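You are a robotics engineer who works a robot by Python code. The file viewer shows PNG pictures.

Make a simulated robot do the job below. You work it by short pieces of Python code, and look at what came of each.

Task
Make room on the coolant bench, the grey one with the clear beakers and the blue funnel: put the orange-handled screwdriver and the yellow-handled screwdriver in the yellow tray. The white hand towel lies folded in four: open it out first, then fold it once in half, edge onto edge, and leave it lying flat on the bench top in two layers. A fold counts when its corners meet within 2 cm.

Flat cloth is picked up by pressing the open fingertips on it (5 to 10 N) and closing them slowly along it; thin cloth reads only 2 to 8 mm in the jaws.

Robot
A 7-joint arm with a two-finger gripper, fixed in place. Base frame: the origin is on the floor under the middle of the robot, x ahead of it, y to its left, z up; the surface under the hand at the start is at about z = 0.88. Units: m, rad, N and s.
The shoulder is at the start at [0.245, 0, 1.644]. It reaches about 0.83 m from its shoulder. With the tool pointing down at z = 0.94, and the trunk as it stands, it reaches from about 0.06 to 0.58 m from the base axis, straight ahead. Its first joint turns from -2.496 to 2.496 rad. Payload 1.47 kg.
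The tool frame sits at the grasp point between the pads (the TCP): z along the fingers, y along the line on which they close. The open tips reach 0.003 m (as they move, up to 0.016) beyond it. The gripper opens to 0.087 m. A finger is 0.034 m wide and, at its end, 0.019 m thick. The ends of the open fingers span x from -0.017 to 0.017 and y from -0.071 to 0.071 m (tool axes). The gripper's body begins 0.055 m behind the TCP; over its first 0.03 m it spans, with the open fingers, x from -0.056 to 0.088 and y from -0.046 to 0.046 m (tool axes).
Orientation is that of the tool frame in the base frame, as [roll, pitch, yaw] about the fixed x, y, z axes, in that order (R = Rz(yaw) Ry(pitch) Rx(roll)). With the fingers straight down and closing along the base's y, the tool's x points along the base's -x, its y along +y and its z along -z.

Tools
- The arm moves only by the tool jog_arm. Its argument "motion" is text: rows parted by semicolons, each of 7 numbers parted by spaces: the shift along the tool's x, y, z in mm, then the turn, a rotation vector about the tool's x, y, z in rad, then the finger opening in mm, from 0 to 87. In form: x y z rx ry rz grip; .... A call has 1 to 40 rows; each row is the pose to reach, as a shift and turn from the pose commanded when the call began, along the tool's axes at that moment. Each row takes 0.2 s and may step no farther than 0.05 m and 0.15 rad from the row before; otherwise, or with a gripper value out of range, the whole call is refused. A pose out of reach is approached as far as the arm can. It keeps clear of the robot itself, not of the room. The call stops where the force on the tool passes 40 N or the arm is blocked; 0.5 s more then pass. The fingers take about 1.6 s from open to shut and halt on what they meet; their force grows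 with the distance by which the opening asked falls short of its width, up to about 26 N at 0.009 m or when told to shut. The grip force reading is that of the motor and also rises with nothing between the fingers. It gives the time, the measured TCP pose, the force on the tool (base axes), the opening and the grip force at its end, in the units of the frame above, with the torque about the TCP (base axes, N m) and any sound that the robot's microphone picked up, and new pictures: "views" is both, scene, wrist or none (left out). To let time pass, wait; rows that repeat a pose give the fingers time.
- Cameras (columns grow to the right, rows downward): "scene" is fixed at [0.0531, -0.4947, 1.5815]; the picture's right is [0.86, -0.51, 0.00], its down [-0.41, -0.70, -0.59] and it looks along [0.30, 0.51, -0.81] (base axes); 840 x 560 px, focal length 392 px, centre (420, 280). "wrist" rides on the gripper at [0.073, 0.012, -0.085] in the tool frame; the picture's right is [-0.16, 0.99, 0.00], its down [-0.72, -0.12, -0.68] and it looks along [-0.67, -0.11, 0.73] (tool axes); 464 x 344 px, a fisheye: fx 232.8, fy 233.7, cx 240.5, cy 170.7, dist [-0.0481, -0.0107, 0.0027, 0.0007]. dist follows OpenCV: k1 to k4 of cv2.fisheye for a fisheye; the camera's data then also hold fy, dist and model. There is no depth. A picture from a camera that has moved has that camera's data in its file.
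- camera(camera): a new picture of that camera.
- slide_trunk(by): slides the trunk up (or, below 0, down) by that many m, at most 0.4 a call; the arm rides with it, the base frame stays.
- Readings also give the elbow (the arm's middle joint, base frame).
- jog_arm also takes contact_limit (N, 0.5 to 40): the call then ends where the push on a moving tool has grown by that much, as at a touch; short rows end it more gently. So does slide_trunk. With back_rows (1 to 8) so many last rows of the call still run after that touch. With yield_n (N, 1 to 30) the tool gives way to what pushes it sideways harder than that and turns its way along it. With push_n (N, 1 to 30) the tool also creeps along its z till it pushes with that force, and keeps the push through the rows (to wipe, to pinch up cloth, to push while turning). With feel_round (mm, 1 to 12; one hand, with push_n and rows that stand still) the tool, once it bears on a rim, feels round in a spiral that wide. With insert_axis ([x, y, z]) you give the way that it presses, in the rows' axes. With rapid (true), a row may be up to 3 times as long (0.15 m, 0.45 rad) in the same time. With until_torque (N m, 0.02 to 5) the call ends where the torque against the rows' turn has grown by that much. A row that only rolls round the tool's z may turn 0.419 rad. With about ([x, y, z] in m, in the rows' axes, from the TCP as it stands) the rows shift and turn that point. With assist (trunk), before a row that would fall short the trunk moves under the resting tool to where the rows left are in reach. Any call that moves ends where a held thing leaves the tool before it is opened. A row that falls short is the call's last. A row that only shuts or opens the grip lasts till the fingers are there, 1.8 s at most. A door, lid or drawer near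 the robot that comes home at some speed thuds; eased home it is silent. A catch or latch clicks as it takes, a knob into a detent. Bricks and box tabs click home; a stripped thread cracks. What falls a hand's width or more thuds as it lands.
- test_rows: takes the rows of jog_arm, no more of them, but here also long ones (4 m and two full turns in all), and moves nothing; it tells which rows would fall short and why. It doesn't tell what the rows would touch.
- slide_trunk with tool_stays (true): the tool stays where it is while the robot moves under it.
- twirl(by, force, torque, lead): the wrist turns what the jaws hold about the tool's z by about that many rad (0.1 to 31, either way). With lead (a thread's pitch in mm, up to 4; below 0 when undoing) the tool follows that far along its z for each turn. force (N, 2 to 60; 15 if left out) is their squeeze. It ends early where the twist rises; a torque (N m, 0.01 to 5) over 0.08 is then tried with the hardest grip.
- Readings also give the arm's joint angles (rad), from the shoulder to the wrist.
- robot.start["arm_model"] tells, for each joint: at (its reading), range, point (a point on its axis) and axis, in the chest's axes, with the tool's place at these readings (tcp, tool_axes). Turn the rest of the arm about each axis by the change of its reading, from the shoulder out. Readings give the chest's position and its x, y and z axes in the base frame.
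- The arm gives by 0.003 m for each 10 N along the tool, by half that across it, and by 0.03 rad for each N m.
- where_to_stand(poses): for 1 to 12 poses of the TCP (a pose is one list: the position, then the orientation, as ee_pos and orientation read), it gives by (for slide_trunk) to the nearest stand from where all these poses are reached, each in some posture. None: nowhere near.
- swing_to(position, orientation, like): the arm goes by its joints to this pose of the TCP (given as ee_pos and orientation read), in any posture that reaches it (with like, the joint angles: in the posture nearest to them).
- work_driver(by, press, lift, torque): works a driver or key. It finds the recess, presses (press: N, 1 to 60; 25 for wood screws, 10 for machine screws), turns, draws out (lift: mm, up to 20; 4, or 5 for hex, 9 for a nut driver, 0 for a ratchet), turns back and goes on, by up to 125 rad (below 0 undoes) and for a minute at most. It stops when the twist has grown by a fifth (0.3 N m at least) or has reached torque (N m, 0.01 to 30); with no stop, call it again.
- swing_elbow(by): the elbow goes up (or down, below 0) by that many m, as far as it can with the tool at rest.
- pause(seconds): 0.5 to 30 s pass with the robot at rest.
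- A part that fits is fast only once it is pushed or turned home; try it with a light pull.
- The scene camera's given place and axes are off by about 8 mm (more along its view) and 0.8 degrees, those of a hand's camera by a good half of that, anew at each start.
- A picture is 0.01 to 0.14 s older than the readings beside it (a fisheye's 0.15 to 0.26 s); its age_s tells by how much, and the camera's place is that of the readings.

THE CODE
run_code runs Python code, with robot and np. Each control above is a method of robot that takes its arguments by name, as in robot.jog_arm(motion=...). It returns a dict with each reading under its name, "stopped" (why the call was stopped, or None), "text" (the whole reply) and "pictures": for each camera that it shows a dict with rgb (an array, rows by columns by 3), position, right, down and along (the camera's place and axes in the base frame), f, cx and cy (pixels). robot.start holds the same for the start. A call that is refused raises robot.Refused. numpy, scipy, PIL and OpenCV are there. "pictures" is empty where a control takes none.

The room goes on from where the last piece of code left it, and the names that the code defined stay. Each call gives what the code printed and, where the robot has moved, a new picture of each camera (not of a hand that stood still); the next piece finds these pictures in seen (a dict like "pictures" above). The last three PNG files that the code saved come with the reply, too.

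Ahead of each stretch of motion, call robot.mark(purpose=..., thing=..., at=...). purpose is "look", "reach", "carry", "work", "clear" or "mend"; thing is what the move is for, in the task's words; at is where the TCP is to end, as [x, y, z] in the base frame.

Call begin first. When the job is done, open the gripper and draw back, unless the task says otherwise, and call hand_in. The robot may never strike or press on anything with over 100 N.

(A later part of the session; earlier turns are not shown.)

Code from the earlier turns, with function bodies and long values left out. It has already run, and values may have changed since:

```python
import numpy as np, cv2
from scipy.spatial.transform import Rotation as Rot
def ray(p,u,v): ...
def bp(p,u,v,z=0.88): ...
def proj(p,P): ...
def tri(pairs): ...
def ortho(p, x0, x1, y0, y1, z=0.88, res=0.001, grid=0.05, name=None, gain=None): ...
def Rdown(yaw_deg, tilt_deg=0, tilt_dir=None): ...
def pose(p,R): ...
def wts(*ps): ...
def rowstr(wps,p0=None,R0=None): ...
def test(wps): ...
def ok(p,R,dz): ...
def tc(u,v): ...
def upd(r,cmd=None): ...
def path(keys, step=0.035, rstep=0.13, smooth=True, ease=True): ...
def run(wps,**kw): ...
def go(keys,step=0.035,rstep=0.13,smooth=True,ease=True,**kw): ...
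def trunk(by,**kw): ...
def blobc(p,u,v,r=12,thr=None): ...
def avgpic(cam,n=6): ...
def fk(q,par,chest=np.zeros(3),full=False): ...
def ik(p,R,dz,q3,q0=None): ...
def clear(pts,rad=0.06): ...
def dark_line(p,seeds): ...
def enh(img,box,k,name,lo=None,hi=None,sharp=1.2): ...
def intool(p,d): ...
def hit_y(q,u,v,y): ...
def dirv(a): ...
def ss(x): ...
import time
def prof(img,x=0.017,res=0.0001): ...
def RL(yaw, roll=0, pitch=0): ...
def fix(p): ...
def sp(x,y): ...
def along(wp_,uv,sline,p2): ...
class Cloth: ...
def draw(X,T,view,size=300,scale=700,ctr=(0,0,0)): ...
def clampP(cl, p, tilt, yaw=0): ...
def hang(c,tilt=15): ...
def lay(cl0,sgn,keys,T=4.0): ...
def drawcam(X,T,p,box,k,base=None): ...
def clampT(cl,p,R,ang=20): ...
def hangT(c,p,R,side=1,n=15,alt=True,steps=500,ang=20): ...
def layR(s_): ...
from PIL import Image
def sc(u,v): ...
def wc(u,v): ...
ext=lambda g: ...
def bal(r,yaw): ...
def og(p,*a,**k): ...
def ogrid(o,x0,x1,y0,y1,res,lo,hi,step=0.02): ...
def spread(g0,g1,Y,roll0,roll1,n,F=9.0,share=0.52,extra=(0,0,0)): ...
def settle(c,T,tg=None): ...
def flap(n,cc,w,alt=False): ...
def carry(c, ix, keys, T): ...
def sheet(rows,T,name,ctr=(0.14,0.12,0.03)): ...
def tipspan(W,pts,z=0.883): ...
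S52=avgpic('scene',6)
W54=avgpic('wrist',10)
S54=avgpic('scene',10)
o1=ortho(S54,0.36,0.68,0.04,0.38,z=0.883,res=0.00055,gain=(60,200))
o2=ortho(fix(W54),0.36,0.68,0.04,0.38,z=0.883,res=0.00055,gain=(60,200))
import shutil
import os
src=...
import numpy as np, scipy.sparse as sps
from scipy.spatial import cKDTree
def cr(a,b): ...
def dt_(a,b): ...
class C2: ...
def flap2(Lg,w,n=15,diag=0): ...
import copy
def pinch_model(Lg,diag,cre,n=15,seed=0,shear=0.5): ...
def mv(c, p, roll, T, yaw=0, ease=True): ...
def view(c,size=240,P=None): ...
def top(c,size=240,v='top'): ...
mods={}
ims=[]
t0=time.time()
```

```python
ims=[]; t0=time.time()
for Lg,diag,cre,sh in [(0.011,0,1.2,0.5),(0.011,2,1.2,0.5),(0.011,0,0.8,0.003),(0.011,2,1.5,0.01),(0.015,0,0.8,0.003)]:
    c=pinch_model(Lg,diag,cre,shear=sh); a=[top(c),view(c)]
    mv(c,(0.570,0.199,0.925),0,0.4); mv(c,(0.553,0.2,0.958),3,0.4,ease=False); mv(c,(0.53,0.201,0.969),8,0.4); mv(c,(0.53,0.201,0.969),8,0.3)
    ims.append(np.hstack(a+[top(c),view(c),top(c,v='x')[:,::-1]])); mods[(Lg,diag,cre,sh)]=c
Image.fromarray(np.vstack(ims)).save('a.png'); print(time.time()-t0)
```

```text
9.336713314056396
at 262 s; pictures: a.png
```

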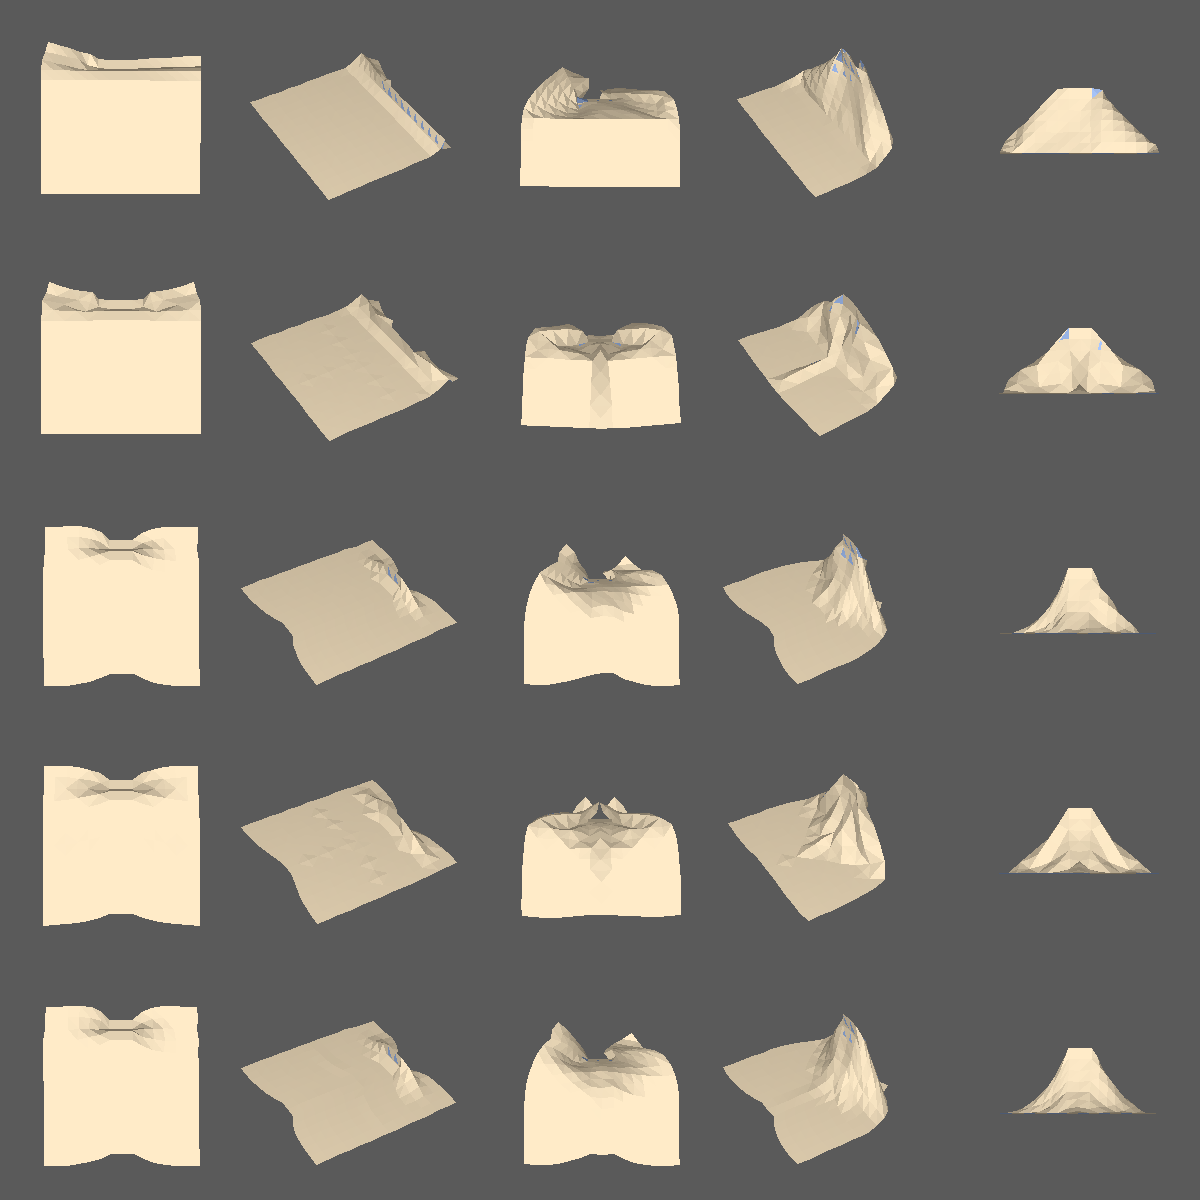

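```python
def lifted(Lg,diag,cre,seed=0):
    c=pinch_model(Lg,diag,cre,seed=seed)
    mv(c,(0.570,0.199,0.925),0,0.4); mv(c,(0.553,0.2,0.958),3,0.4,ease=False); mv(c,(0.53,0.201,0.969),8,0.4); mv(c,(0.53,0.201,0.969),8,0.3)
    return c
ens=[mods[(0.011,2,1.2,0.5)],lifted(0.009,2,1.5,1),lifted(0.014,2,1.0,2),lifted(0.011,0,1.9,3)]
def err(c):
    X=c.x.reshape(c.n,c.n,3); return np.round(np.r_[(X[-1,0]-X[0,0])[:2],(X[-1,-1]-X[0,-1])[:2],c.x[:,2].max()]*1000).astype(int)
def trial(c0,steps,release=True):
    c=copy.deepcopy(c0); im=[top(c,170)]
    for st in steps:
        mv(c,*st); im.append(top(c,170))
    if release:
        c.P=np.array([],int); c.run(0.6); im.append(top(c,170))
    return c,im
def board(res,name):
    w=max(len(im) for _,im in res)
    Image.fromarray(np.vstack([np.hstack(im+[im[0]*0]*(w-len(im))) for _,im in res])).save(name)
S1=[((0.485,0.2,0.955),20,0.5),((0.45,0.2,0.91),30,0.5)]
S2=[((0.46,0.2,0.985),20,0.5),((0.40,0.2,0.96),35,0.5),((0.39,0.2,0.915),40,0.4),((0.45,0.2,0.91),30,0.5)]
t0=time.time()
res=[trial(c,S) for S in (S1,S2) for c in ens]
for c,_ in res: print(err(c))
board(res,'a.png'); print(time.time()-t0)
```

```text
[120  90 122 -55  36]
[123  92 115 -96  37]
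[123  91 117 -39  40]
[129 106  93 -20  41]
[  99   45   60 -111   35]
[ 81  83 104 -72  34]
[  8  18  11 -21  41]
[ 71  44 -15 -27  43]
14.004966974258423
at 262 s; pictures: a.png
```

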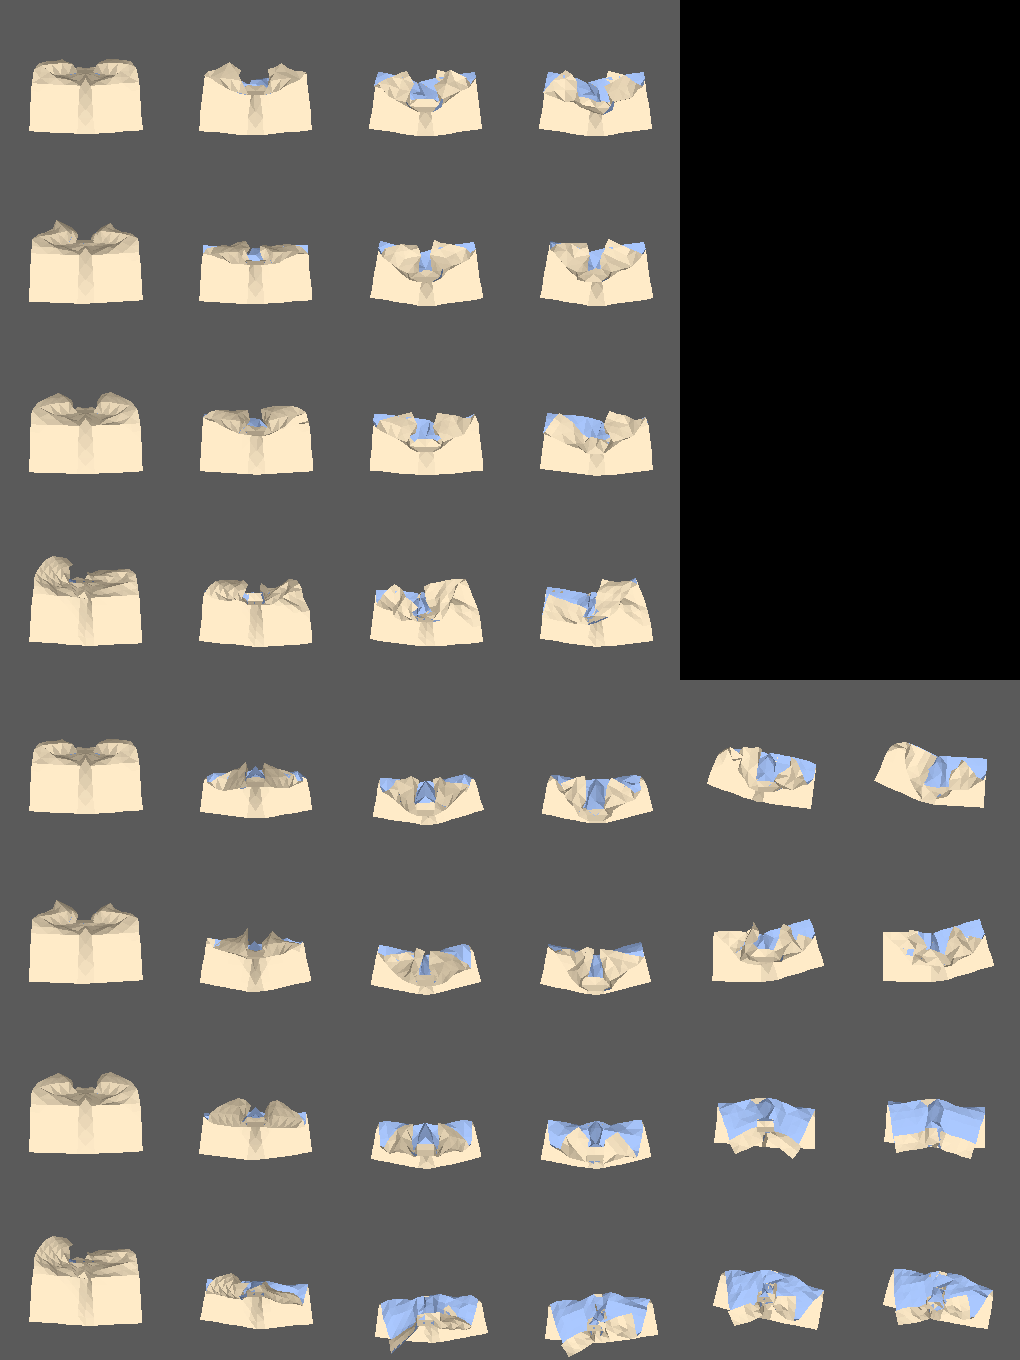

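```python
E1=[((0.56,0.2,1.10),0,1.0),((0.56,0.2,1.10),0,0.4),((0.50,0.2,1.04),0,0.6),((0.44,0.2,0.965),0,0.7),((0.48,0.2,0.945),-20,0.5),((0.51,0.2,0.91),-30,0.5)]
t0=time.time()
res=[trial(c,E1) for c in ens]
B1=[((0.56,0.2,0.95),0,0.4),((0.60,0.2,0.90),0,0.5)]
res+=[trial(c,B1) for c in ens]
for c,_ in res: print(err(c))
board(res,'a.png'); print(time.time()-t0)
```

```text
[-17  43 -57 -27  53]
[-27  73 -36 -91  52]
[-95   6 -73   8  53]
[-102   -4  -18  -51   47]
[162  41 144 -68  25]
[164  62 156 -65  33]
[169  70 170 -66   5]
[147  84 228 -41  33]
20.923107385635376
at 262 s; pictures: a.png
```

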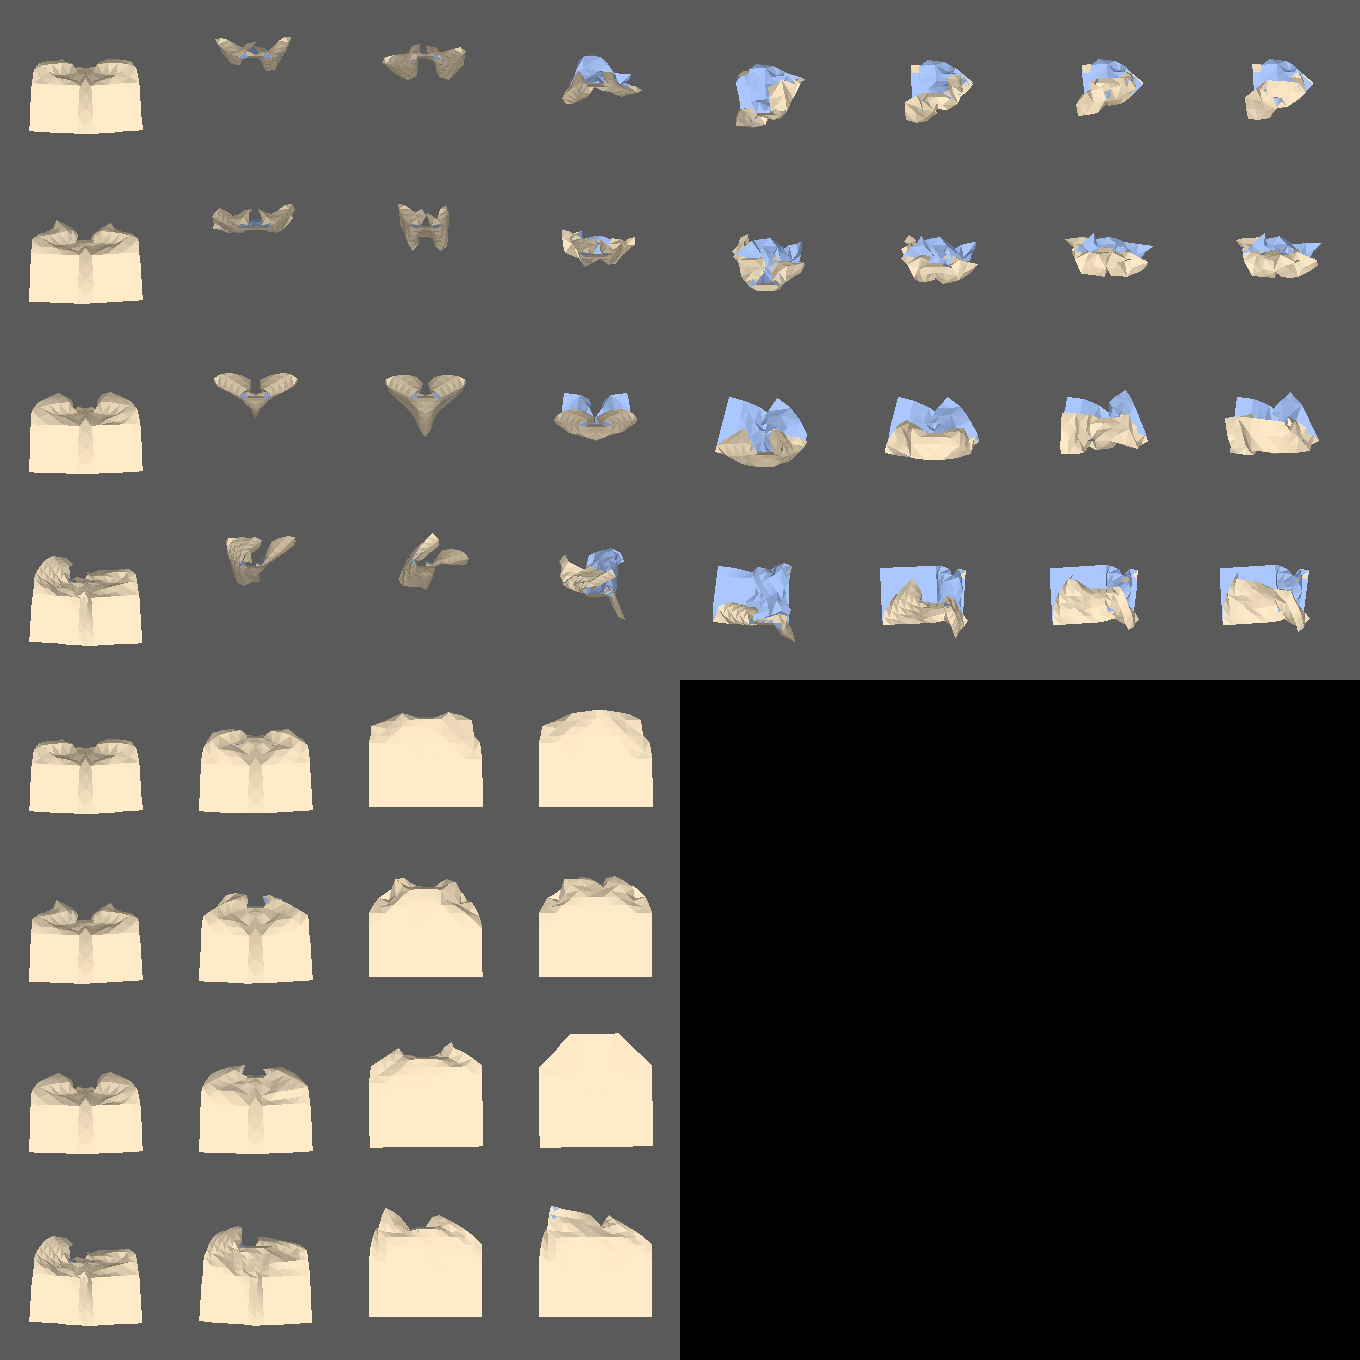

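```python
def pinch_model(Lg,diag,cre,n=15,seed=0,shear=0.5,wide=3):
    c=C2(n=n,Lg=Lg,diag=diag,cre=cre,shear=shear,th=0.002); rs=np.random.RandomState(seed)
    c.x=c.x+[0.377,0.080,0]; c.x[:,2]+=rs.rand(c.N)*0.0006+0.008*np.exp(-((c.uv[:,0]-0.119)/0.018)**2)
    c.run(0.3)
    m=n//2; cols={3:[m-1,m,m+1],2:[m,m+1],1:[m]}[wide]; rows=[n-1-k for k in range(5)]
    ix=np.array([[i*n+j for j in cols] for i in rows]); x0=c.x[ix].copy(); xc=x0[2,0,0]; h=c.h
    def shape(f):
        a2=np.radians(80)*f; a1=np.radians(42)*f
        px=[h*np.cos(a1)+h*np.cos(a2),h*np.cos(a2),0,-h*np.cos(a2),-h*np.cos(a1)-h*np.cos(a2)]
        pz=[0,h*np.sin(a1),h*np.sin(a1)+h*np.sin(a2),h*np.sin(a1),0]
        X=x0.copy(); w=min(1,f*5)
        X[:,:,0]=(1-w)*x0[:,:,0]+w*(xc+np.array(px))[:,None]; X[:,:,2]=(1-w)*x0[:,:,2]+w*np.array(pz)[:,None]
        return X.reshape(-1,3)
    c.P=ix.ravel(); c.run(1.0,lambda f:shape(np.sqrt(f)))
    c.P=ix[1:4].ravel(); c.tcp=np.array([xc,0.199,0.022]); c.loc=c.x[c.P]-c.tcp; c.ang_=(0,0)
    return c
def lifted(Lg,diag,cre,seed=0,wide=3):
    c=pinch_model(Lg,diag,cre,seed=seed,wide=wide)
    mv(c,(0.570,0.199,0.925),0,0.4); mv(c,(0.553,0.2,0.958),3,0.4,ease=False); mv(c,(0.53,0.201,0.969),8,0.4); mv(c,(0.53,0.201,0.969),8,0.3)
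    return c
def rend(c,P,box,k):
    X=c.x+[0,0,0.883]; im=np.full((int((box[3]-box[1])*k),int((box[2]-box[0])*k),3),90,np.uint8)
    cam=np.array(P['position']); uv=(proj(P,X)-box[:2])*k
    nn=np.cross(X[c.T[:,1]]-X[c.T[:,0]],X[c.T[:,2]]-X[c.T[:,0]]); nn/=np.linalg.norm(nn,axis=1)[:,None]
    d=cam-X[c.T].mean(1); dist=np.linalg.norm(d,axis=1); s=(nn*d).sum(1)/dist
    for i in np.argsort(-dist):
        sh=0.45+0.55*abs(s[i]); col=(255*sh,235*sh,200*sh) if s[i]>0 else (170*sh,200*sh,255*sh)
        cv2.fillConvexPoly(im,uv[c.T[i]].round().astype(np.int32),col)
    return im
bs=np.array([375,145,485,230]); bw=np.array([120,0,420,255])
def pair(c): return np.hstack([rend(c,S54,bs,3),rend(c,fix(W54),bw,1)])
real=np.hstack([cv2.resize(S54['rgb'][145:230,375:485],None,fx=3,fy=3,interpolation=cv2.INTER_CUBIC),W54['rgb'][0:255,120:420]])
cand={}; ims=[real]
for key in [(0.011,2,1.2,0,3),(0.014,2,1.0,0,3),(0.018,2,0.8,0,3),(0.014,0,1.2,0,2),(0.014,1,1.2,0,2),(0.014,2,1.0,0,2),(0.018,1,0.8,0,2),(0.018,0,0.8,0,2),(0.024,2,0.5,0,2)]:
    cand[key]=lifted(*key); ims.append(pair(cand[key]))
Image.fromarray(np.vstack([np.hstack(ims[i:i+2]) for i in range(0,10,2)])).save('a.png')
```

```text
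at 262 s; pictures: a.png
```

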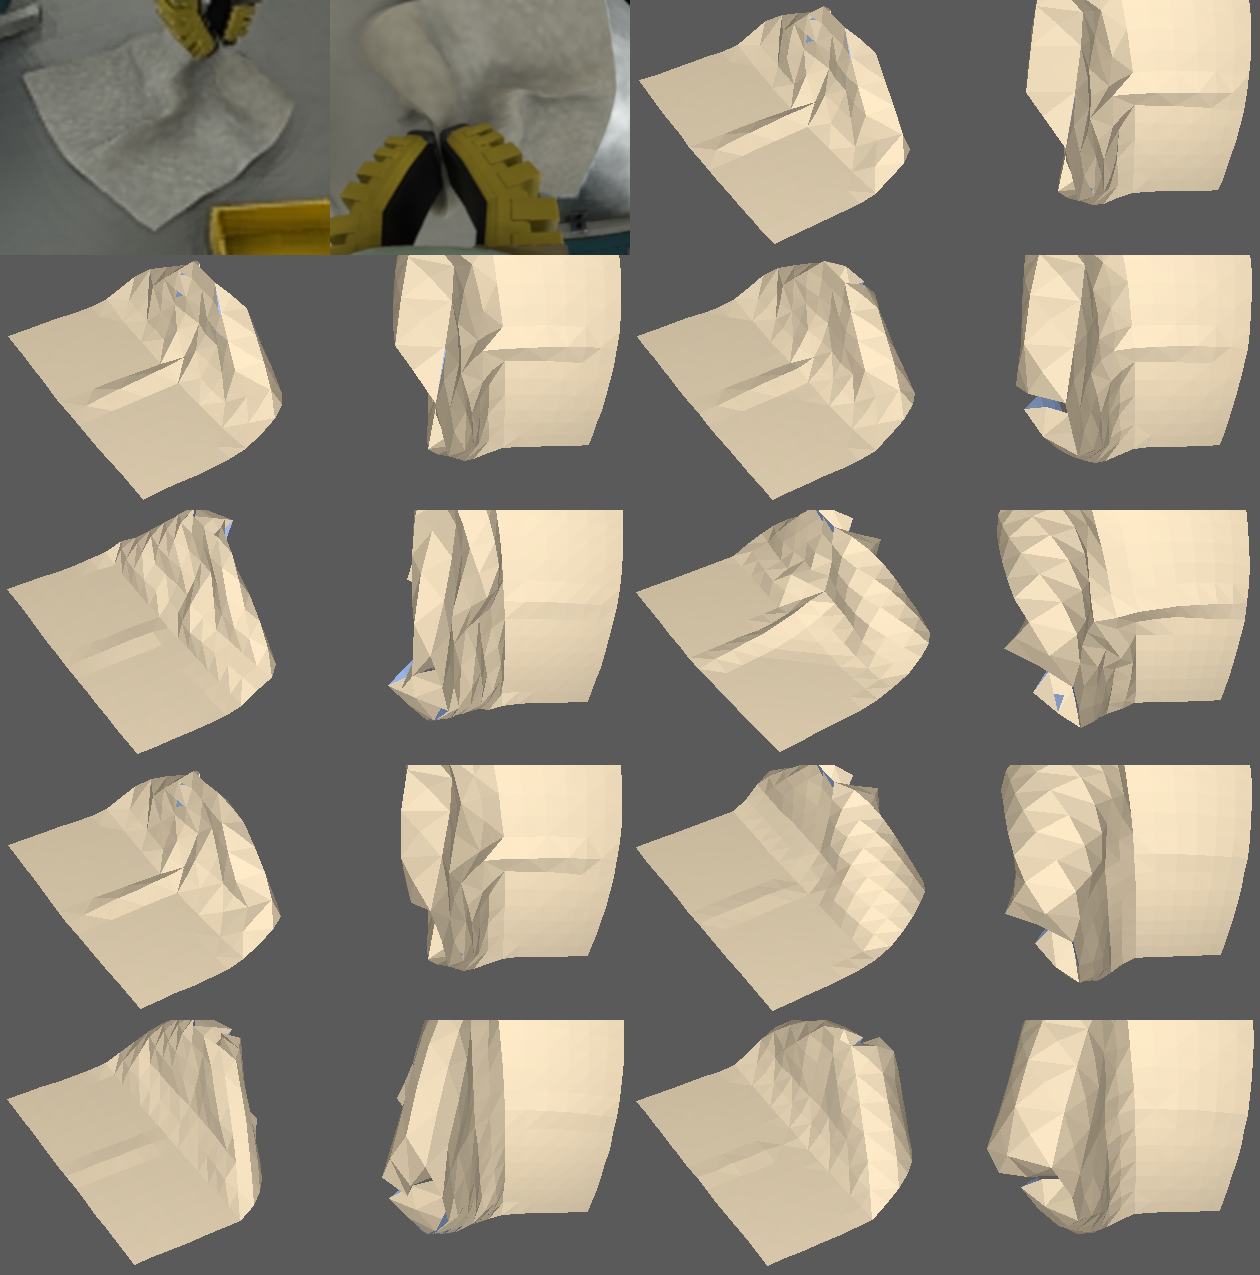

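```python
src2=src.replace("cre=0.0,shear=0.5)","cre=0.0,shear=0.5,comp=1.0)").replace("s.n=n;s.dt=dt;","s.n=n;s.comp=comp;s.dt=dt;").replace("(s.k*(l-s.l0)+s.c*dt_(s.D@v,d))","((s.k*(l-s.l0)+s.c*dt_(s.D@v,d))*np.where(l>s.l0,1,s.comp))")
exec(src2); open('c2.py','w').write(src2)
def pinch_model(Lg,diag,cre,n=15,seed=0,shear=0.5,wide=3,comp=1.0,keep=(1,4)):
    c=C2(n=n,Lg=Lg,diag=diag,cre=cre,shear=shear,th=0.002,comp=comp); rs=np.random.RandomState(seed)
    c.x=c.x+[0.377,0.080,0]; c.x[:,2]+=rs.rand(c.N)*0.0006+0.008*np.exp(-((c.uv[:,0]-0.119)/0.018)**2)
    c.run(0.3)
    m=n//2; cols={3:[m-1,m,m+1],2:[m,m+1],1:[m]}[wide]; rows=[n-1-k for k in range(5)]
    ix=np.array([[i*n+j for j in cols] for i in rows]); x0=c.x[ix].copy(); xc=x0[2,0,0]; h=c.h
    def shape(f):
        a2=np.radians(80)*f; a1=np.radians(42)*f
        px=[h*np.cos(a1)+h*np.cos(a2),h*np.cos(a2),0,-h*np.cos(a2),-h*np.cos(a1)-h*np.cos(a2)]
        pz=[0,h*np.sin(a1),h*np.sin(a1)+h*np.sin(a2),h*np.sin(a1),0]
        X=x0.copy(); w=min(1,f*5)
        X[:,:,0]=(1-w)*x0[:,:,0]+w*(xc+np.array(px))[:,None]; X[:,:,2]=(1-w)*x0[:,:,2]+w*np.array(pz)[:,None]
        return X.reshape(-1,3)
    c.P=ix.ravel(); c.run(1.0,lambda f:shape(np.sqrt(f)))
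    c.P=ix[keep[0]:keep[1]].ravel(); c.tcp=np.array([xc,0.199,c.x[c.P,2].mean()+0.005]); c.loc=c.x[c.P]-c.tcp; c.ang_=(0,0)
    c.pin_img=rend(c,S54,bs,2)
    return c
def lifted(Lg,diag,cre,shear,comp,wide=2,keep=(2,3),seed=0):
    c=pinch_model(Lg,diag,cre,seed=seed,wide=wide,shear=shear,comp=comp,keep=keep)
    mv(c,(0.570,0.199,0.925),0,0.4); mv(c,(0.553,0.2,0.958),3,0.4,ease=False); mv(c,(0.53,0.201,0.969),8,0.4); mv(c,(0.53,0.201,0.969),8,0.3)
    return c
ims=[real]; keys=[(0.011,2,1.0,0.5,0.02),(0.014,2,1.0,0.5,0.02),(0.011,2,1.0,0.05,0.1),(0.014,2,0.7,0.05,0.1),(0.011,2,1.0,0.1,0.005),(0.009,2,1.2,0.1,0.02),(0.014,0,1.0,0.5,0.01),(0.011,0,1.0,0.05,0.05),(0.018,2,0.6,0.1,0.02)]
for key in keys:
    cand[key]=lifted(*key); ims.append(pair(cand[key]))
Image.fromarray(np.vstack([np.hstack(ims[i:i+2]) for i in range(0,10,2)])).save('a.png')
pi=[cv2.resize(S52['rgb'][145:230,375:485],None,fx=2,fy=2,interpolation=cv2.INTER_CUBIC)]+[cand[k].pin_img for k in keys]
Image.fromarray(np.vstack([np.hstack(pi[:5]),np.hstack(pi[5:])])).save('b.png')
```

```text
at 262 s; pictures: a.png, b.png
```

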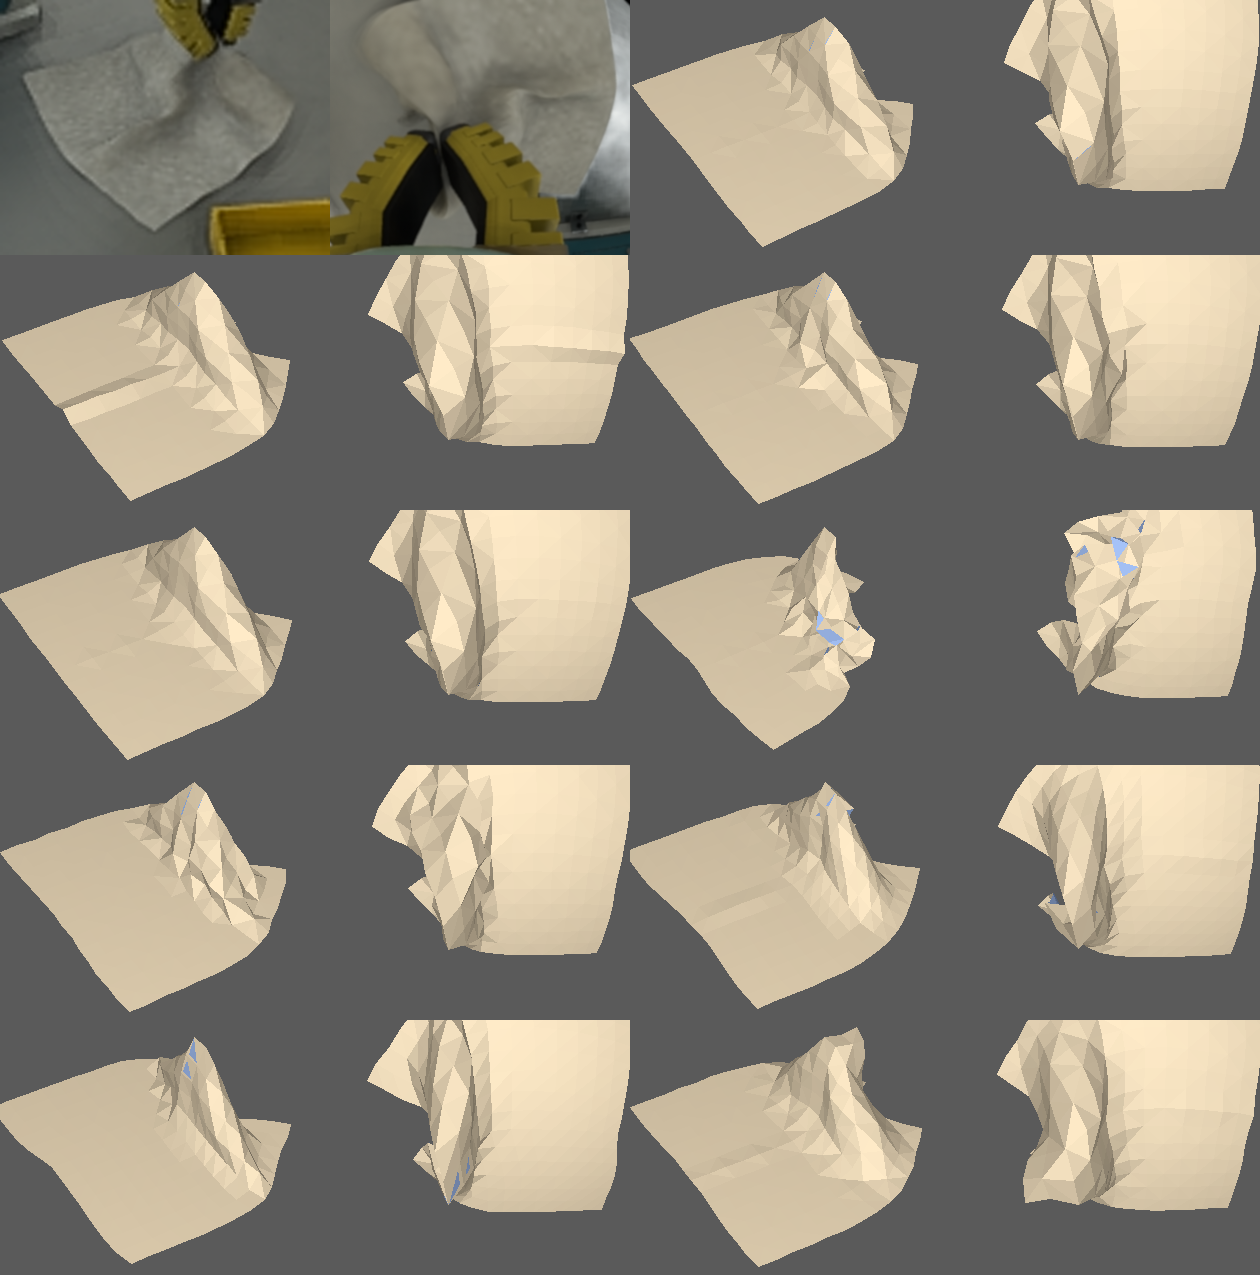

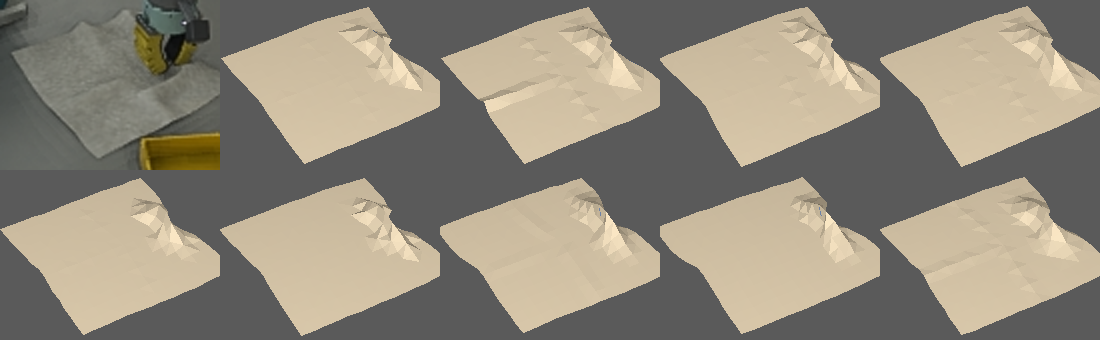

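```python
def pinch_model(n,Lg,diag,cre,seed=0,wide=1,shear=0.5):
    c=C2(n=n,Lg=Lg,diag=diag,cre=cre,th=0.002,shear=shear); rs=np.random.RandomState(seed)
    c.x=c.x+[0.377,0.080,0]; c.x[:,2]+=rs.rand(c.N)*0.0006+0.008*np.exp(-((c.uv[:,0]-0.119)/0.018)**2)
    c.run(0.3); h=c.h
    m=n//2; cols={3:[m-1,m,m+1],2:[m,m+1],1:[m]}[wide]; k=int(round(0.064/h))
    A=np.array([(n-1)*n+j for j in cols]); B=np.array([(n-1-k)*n+j for j in cols])
    kc=k//2; Cc=np.array([(n-1-kc)*n+j for j in cols])
    c.x[:,2]+=0.003*np.exp(-((c.uv[:,0]-(0.238-kc*h))/0.02)**2-((c.uv[:,1]-0.119)/0.03)**2)
    c.P=np.r_[A,B]; x0=c.x[c.P].copy(); x0[:,2]=0; d=np.r_[-np.ones(len(A)),np.ones(len(B))][:,None]*np.array([0.020,0,0])
    c.run(1.0,lambda f:x0+d*f)
    c.pin_img=rend(c,S54,bs,2)
    c.P=Cc; c.tcp=np.array([0.573,0.199,0.015]); c.loc=c.x[c.P]-c.tcp; c.loc[:,2]=np.minimum(c.loc[:,2],0.003); c.loc[:,0]=0; c.ang_=(0,0)
    x1=c.x[c.P].copy(); c.run(0.1,lambda f:x1*(1-f)+f*(c.tcp+c.loc))
    return c
def lifted(*a,**k):
    c=pinch_model(*a,**k)
    mv(c,(0.570,0.199,0.925),0,0.4); mv(c,(0.553,0.2,0.958),3,0.4,ease=False); mv(c,(0.53,0.201,0.969),8,0.4); mv(c,(0.53,0.201,0.969),8,0.3)
    return c
ims=[real]; keys=[(9,0.012,0,0.8),(9,0.012,1,0.8),(9,0.012,2,0.8),(11,0.012,0,0.8),(11,0.012,1,0.8),(11,0.012,2,0.8),(13,0.012,0,0.8),(13,0.012,1,0.8),(13,0.012,2,0.8)]
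for key in keys:
    cand[key]=lifted(*key); ims.append(pair(cand[key]))
Image.fromarray(np.vstack([np.hstack(ims[i:i+2]) for i in range(0,10,2)])).save('a.png')
pi=[cv2.resize(S52['rgb'][145:230,375:485],None,fx=2,fy=2,interpolation=cv2.INTER_CUBIC)]+[cand[k].pin_img for k in keys]
Image.fromarray(np.vstack([np.hstack(pi[:5]),np.hstack(pi[5:])])).save('b.png')
```

```text
at 262 s; pictures: a.png, b.png
```

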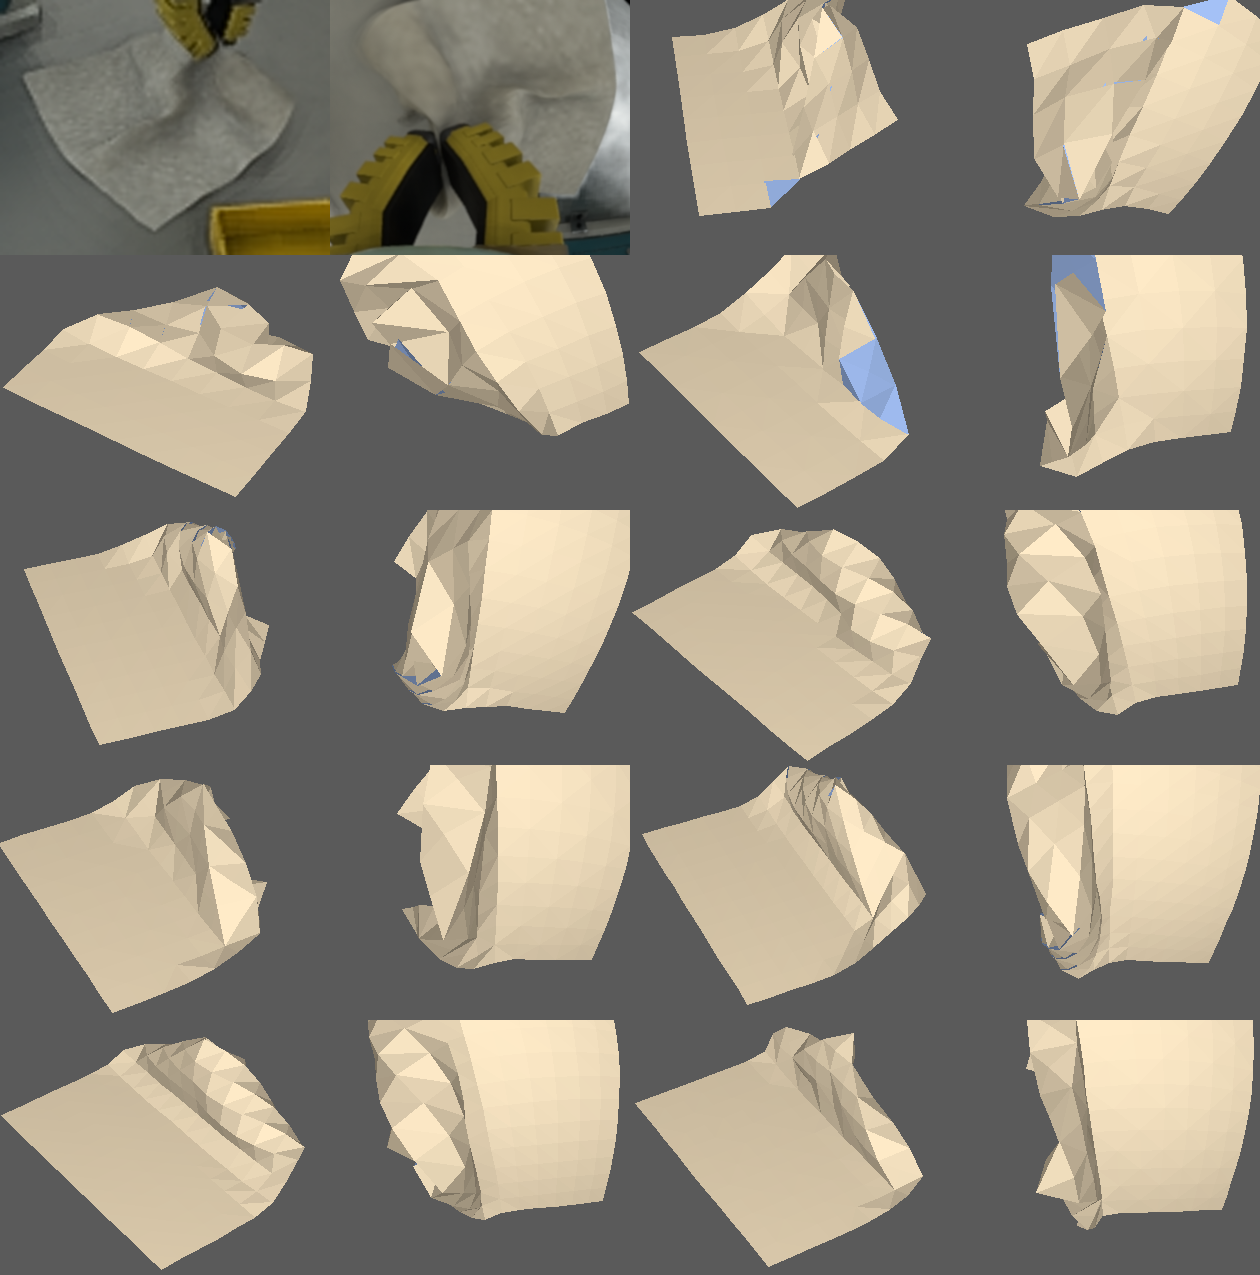

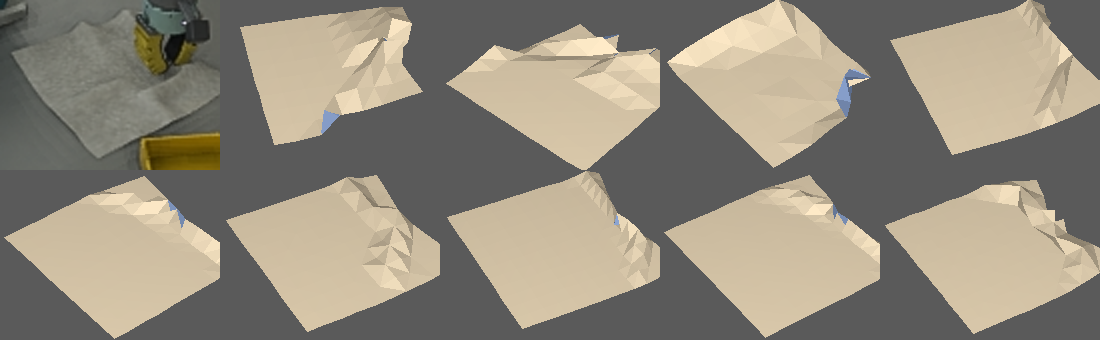

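```python
def pinch_model(Lg,diag,cre,comp=1.0,shear=0.5,seed=0,n=15,wide=3):
    c=C2(n=n,Lg=Lg,diag=diag,cre=cre,shear=shear,th=0.002,comp=comp); rs=np.random.RandomState(seed)
    c.x=c.x+[0.379,0.080,0]; c.x[:,2]+=rs.rand(c.N)*0.0006+0.008*np.exp(-((c.uv[:,0]-0.119)/0.018)**2)
    c.run(0.3)
    m=n//2; cols={3:[m-1,m,m+1],2:[m,m+1],1:[m]}[wide]; rows=[n-1-k for k in range(5)]
    ix=np.array([[i*n+j for j in cols] for i in rows]); x0=c.x[ix].copy(); xc=x0[2,0,0]; h=c.h
    def shape(f):
        a2=np.radians(75)*f; a1=np.radians(30)*f
        px=[h*np.cos(a1)+h*np.cos(a2),h*np.cos(a2),0,-h*np.cos(a2),-h*np.cos(a1)-h*np.cos(a2)]
        pz=[0,h*np.sin(a1),h*np.sin(a1)+h*np.sin(a2),h*np.sin(a1),0]
        X=x0.copy(); w=min(1,f*5)
        X[:,:,0]=(1-w)*x0[:,:,0]+w*(xc+np.array(px))[:,None]; X[:,:,2]=(1-w)*x0[:,:,2]+w*np.array(pz)[:,None]
        return X.reshape(-1,3)
    c.P=ix.ravel(); c.run(0.6,lambda f:shape(np.sqrt(f)))
    c.P=ix[2,-2:] if wide>1 else ix[2]; c.tcp=np.array([xc,0.199,c.x[c.P,2].mean()]); c.loc=c.x[c.P]-c.tcp; c.ang_=(0,0)
    c.pin_img=rend(c,S54,bs,2)
    return c
def lifted(*a,**k):
    c=pinch_model(*a,**k)
    mv(c,(0.570,0.199,0.925),0,0.4); mv(c,(0.553,0.2,0.958),3,0.4,ease=False); mv(c,(0.53,0.201,0.969),8,0.4); mv(c,(0.53,0.201,0.969),8,0.3)
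    return c
keys=[(0.011,2,1.3,1.0),(0.014,2,1.1,1.0),(0.011,2,1.5,0.2),(0.014,2,1.2,0.2),(0.009,2,1.6,0.5),(0.012,0,1.5,0.3),(0.012,1,1.5,0.3),(0.016,2,1.0,0.3),(0.012,2,1.8,0.1)]
ims=[real]
for key in keys:
    cand[key]=lifted(*key); ims.append(pair(cand[key]))
Image.fromarray(np.vstack([np.hstack(ims[i:i+2]) for i in range(0,10,2)])).save('a.png')
```

```text
at 262 s; pictures: a.png
```

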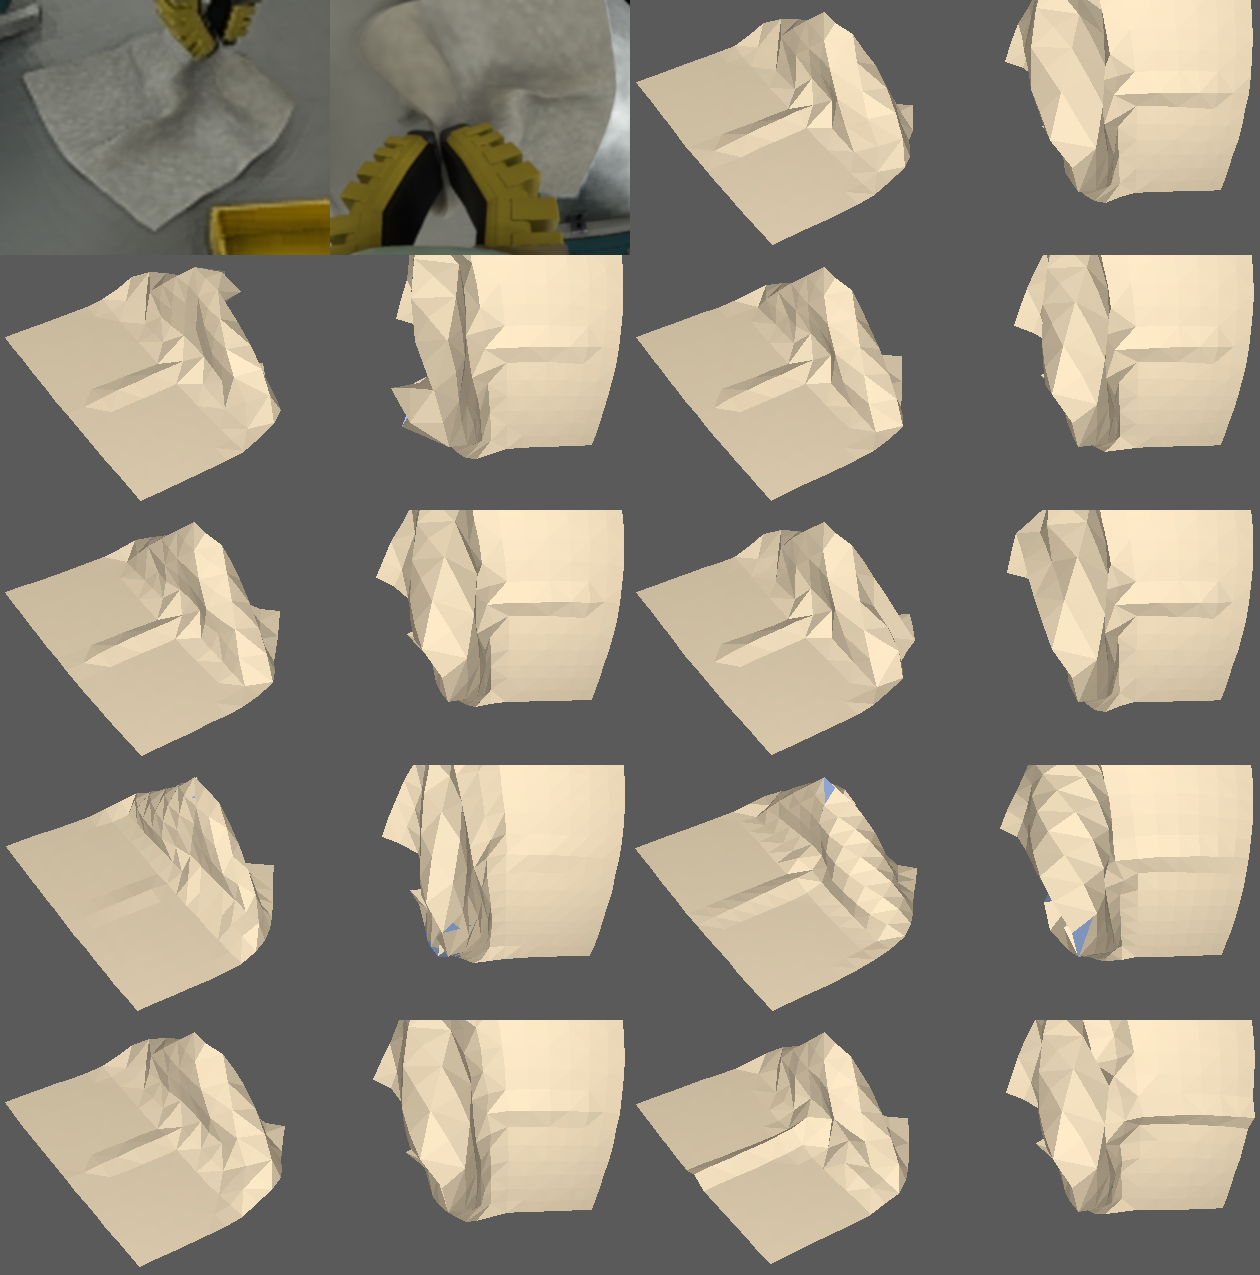

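```python
ens=[cand[keys[i]] for i in (0,1,2,3,6,8)]
S2=[((0.46,0.2,0.985),20,0.5),((0.40,0.2,0.96),35,0.5),((0.37,0.2,0.915),40,0.4),((0.437,0.2,0.91),30,0.5)]
t0=time.time()
res=[trial(c,S2) for c in ens]
for c,_ in res: print(err(c))
board(res,'a.png'); print(time.time()-t0)
S3=[((0.50,0.2,1.02),10,0.5),((0.40,0.2,1.0),35,0.5),((0.34,0.2,0.95),40,0.4),((0.41,0.2,0.91),30,0.5)]
res=[trial(c,S3) for c in ens]
for c,_ in res: print(err(c))
board(res,'b.png'); print(time.time()-t0)
```

```text
[109  36 115 -40  29]
[ 91  28  92 -53  38]
[  86  121   77 -129   35]
[ 111   90   91 -101   39]
[ 68   7  75 -98  31]
[ 91 112  67 -74  28]
16.04448890686035
[  96  101   58 -131   49]
[ 61  56  79 -41  57]
[  81  121   47 -134   42]
[  -8  114   28 -136   64]
[  57   35   59 -140   44]
[ 68 110  37 -67  41]
30.992790937423706
at 262 s; pictures: a.png, b.png
```

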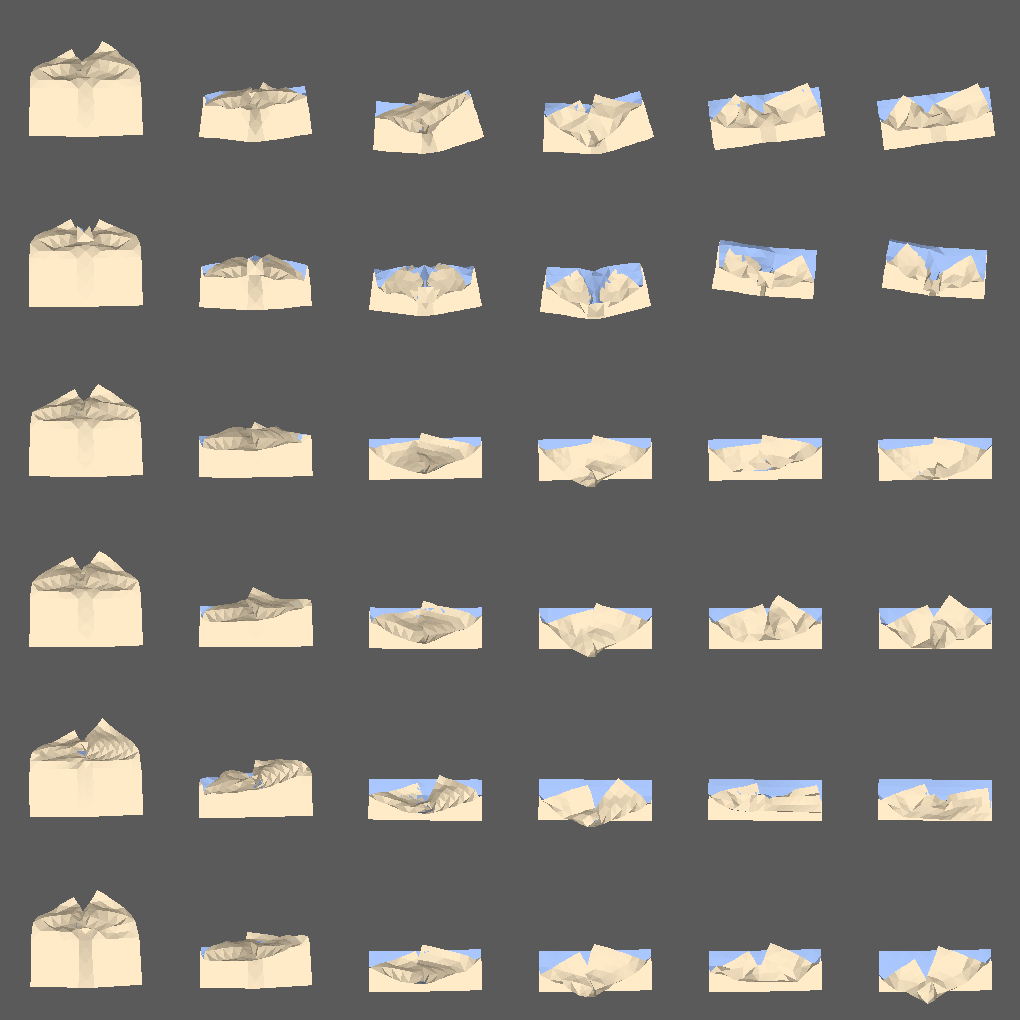

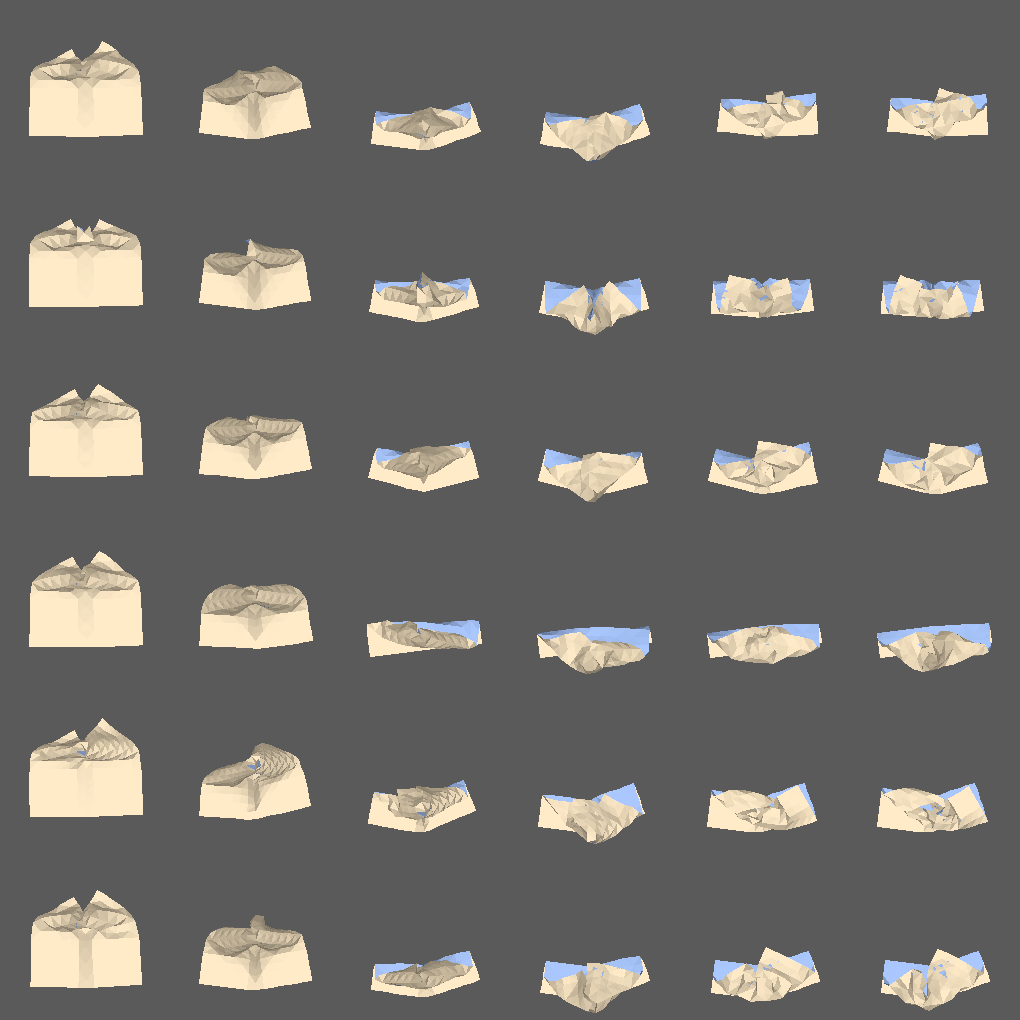

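```python
import multiprocessing as mp
def corner(c,side,H=0.07,T=1.5,over=(0,0),im=None):
    n=c.n; j=1 if side==0 else n-2
    c.P=np.array([(n-2)*n+j]); p0=c.x[c.P[0]].copy(); tg=c.x[1*n+j].copy(); tg[2]=0.012; tg[:2]+=over
    def fn(f):
        s=f*f*(3-2*f); p=p0+(tg-p0)*s; p[2]+=H*np.sin(np.pi*f)**0.8 if f<1 else 0; return p[None]
    c.run(T,fn); c.P=np.array([],int); c.run(0.35)
    if im is not None: im.append(top(c,170))
def flatm(key,seed=0):
    Lg,diag,cre,comp=key
    c=C2(n=15,Lg=Lg,diag=diag,cre=cre,th=0.002,comp=comp); c.x=c.x+[0.395,0.080,0]; c.x[:,2]+=np.random.RandomState(seed).rand(c.N)*0.0006; c.run(0.2); return c
ek=[keys[i] for i in (0,1,2,3,6,8)]
def job(a):
    kind,i=a
    if kind=='flat':
        c=flatm(ek[i]); im=[top(c,170)]
    else:
        c,im=trial(ens[i],[((0.485,0.2,0.955),20,0.5),((0.44,0.2,0.91),30,0.5)]); im=im[-1:]
    e=[]
    for s in (0,1,0,1):
        corner(c,s,im=im,H=0.07 if len(e)<2 else 0.03,T=1.5 if len(e)<2 else 0.8); e.append(err(c))
    return e,im
def pmap(f,args):
    with mp.get_context('fork').Pool(2) as p: return p.map(f,args,1)
t0=time.time()
try:
    out=pmap(job,[('flat',i) for i in range(6)])
except Exception as e:
    print('mp fail',e); out=[job(('flat',i)) for i in range(6)]
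for e,_ in out: print(*e[1:])
board(out,'a.png'); print(time.time()-t0)
```

```text
mp fail Can't pickle <function job at 0x7f55c6dcd4e0>: attribute lookup job on __main__ failed
[ 57   6  32 -29  28] [ 32 -12  32 -12   3] [34 -7 34 -7  3]
[ 67 -19  38 -28  17] [ 33 -15  30 -17   9] [ 33 -10  33 -10   4]
[101 -15  69 -11  19] [ 65 -23  64 -23   6] [68 -8 68 -8  6]
[69  4 -5 -2 34] [ -1  -5 -10  -2  19] [-9  7  3  2 19]
[ 44 -15  25 -12  18] [ 26 -11  22  -9  19] [10 -3  2 -1 14]
[64  3 33 -5 18] [35 -6 32 -8  9] [34 -3 35 -3  9]
35.435925245285034
at 262 s; pictures: a.png
```

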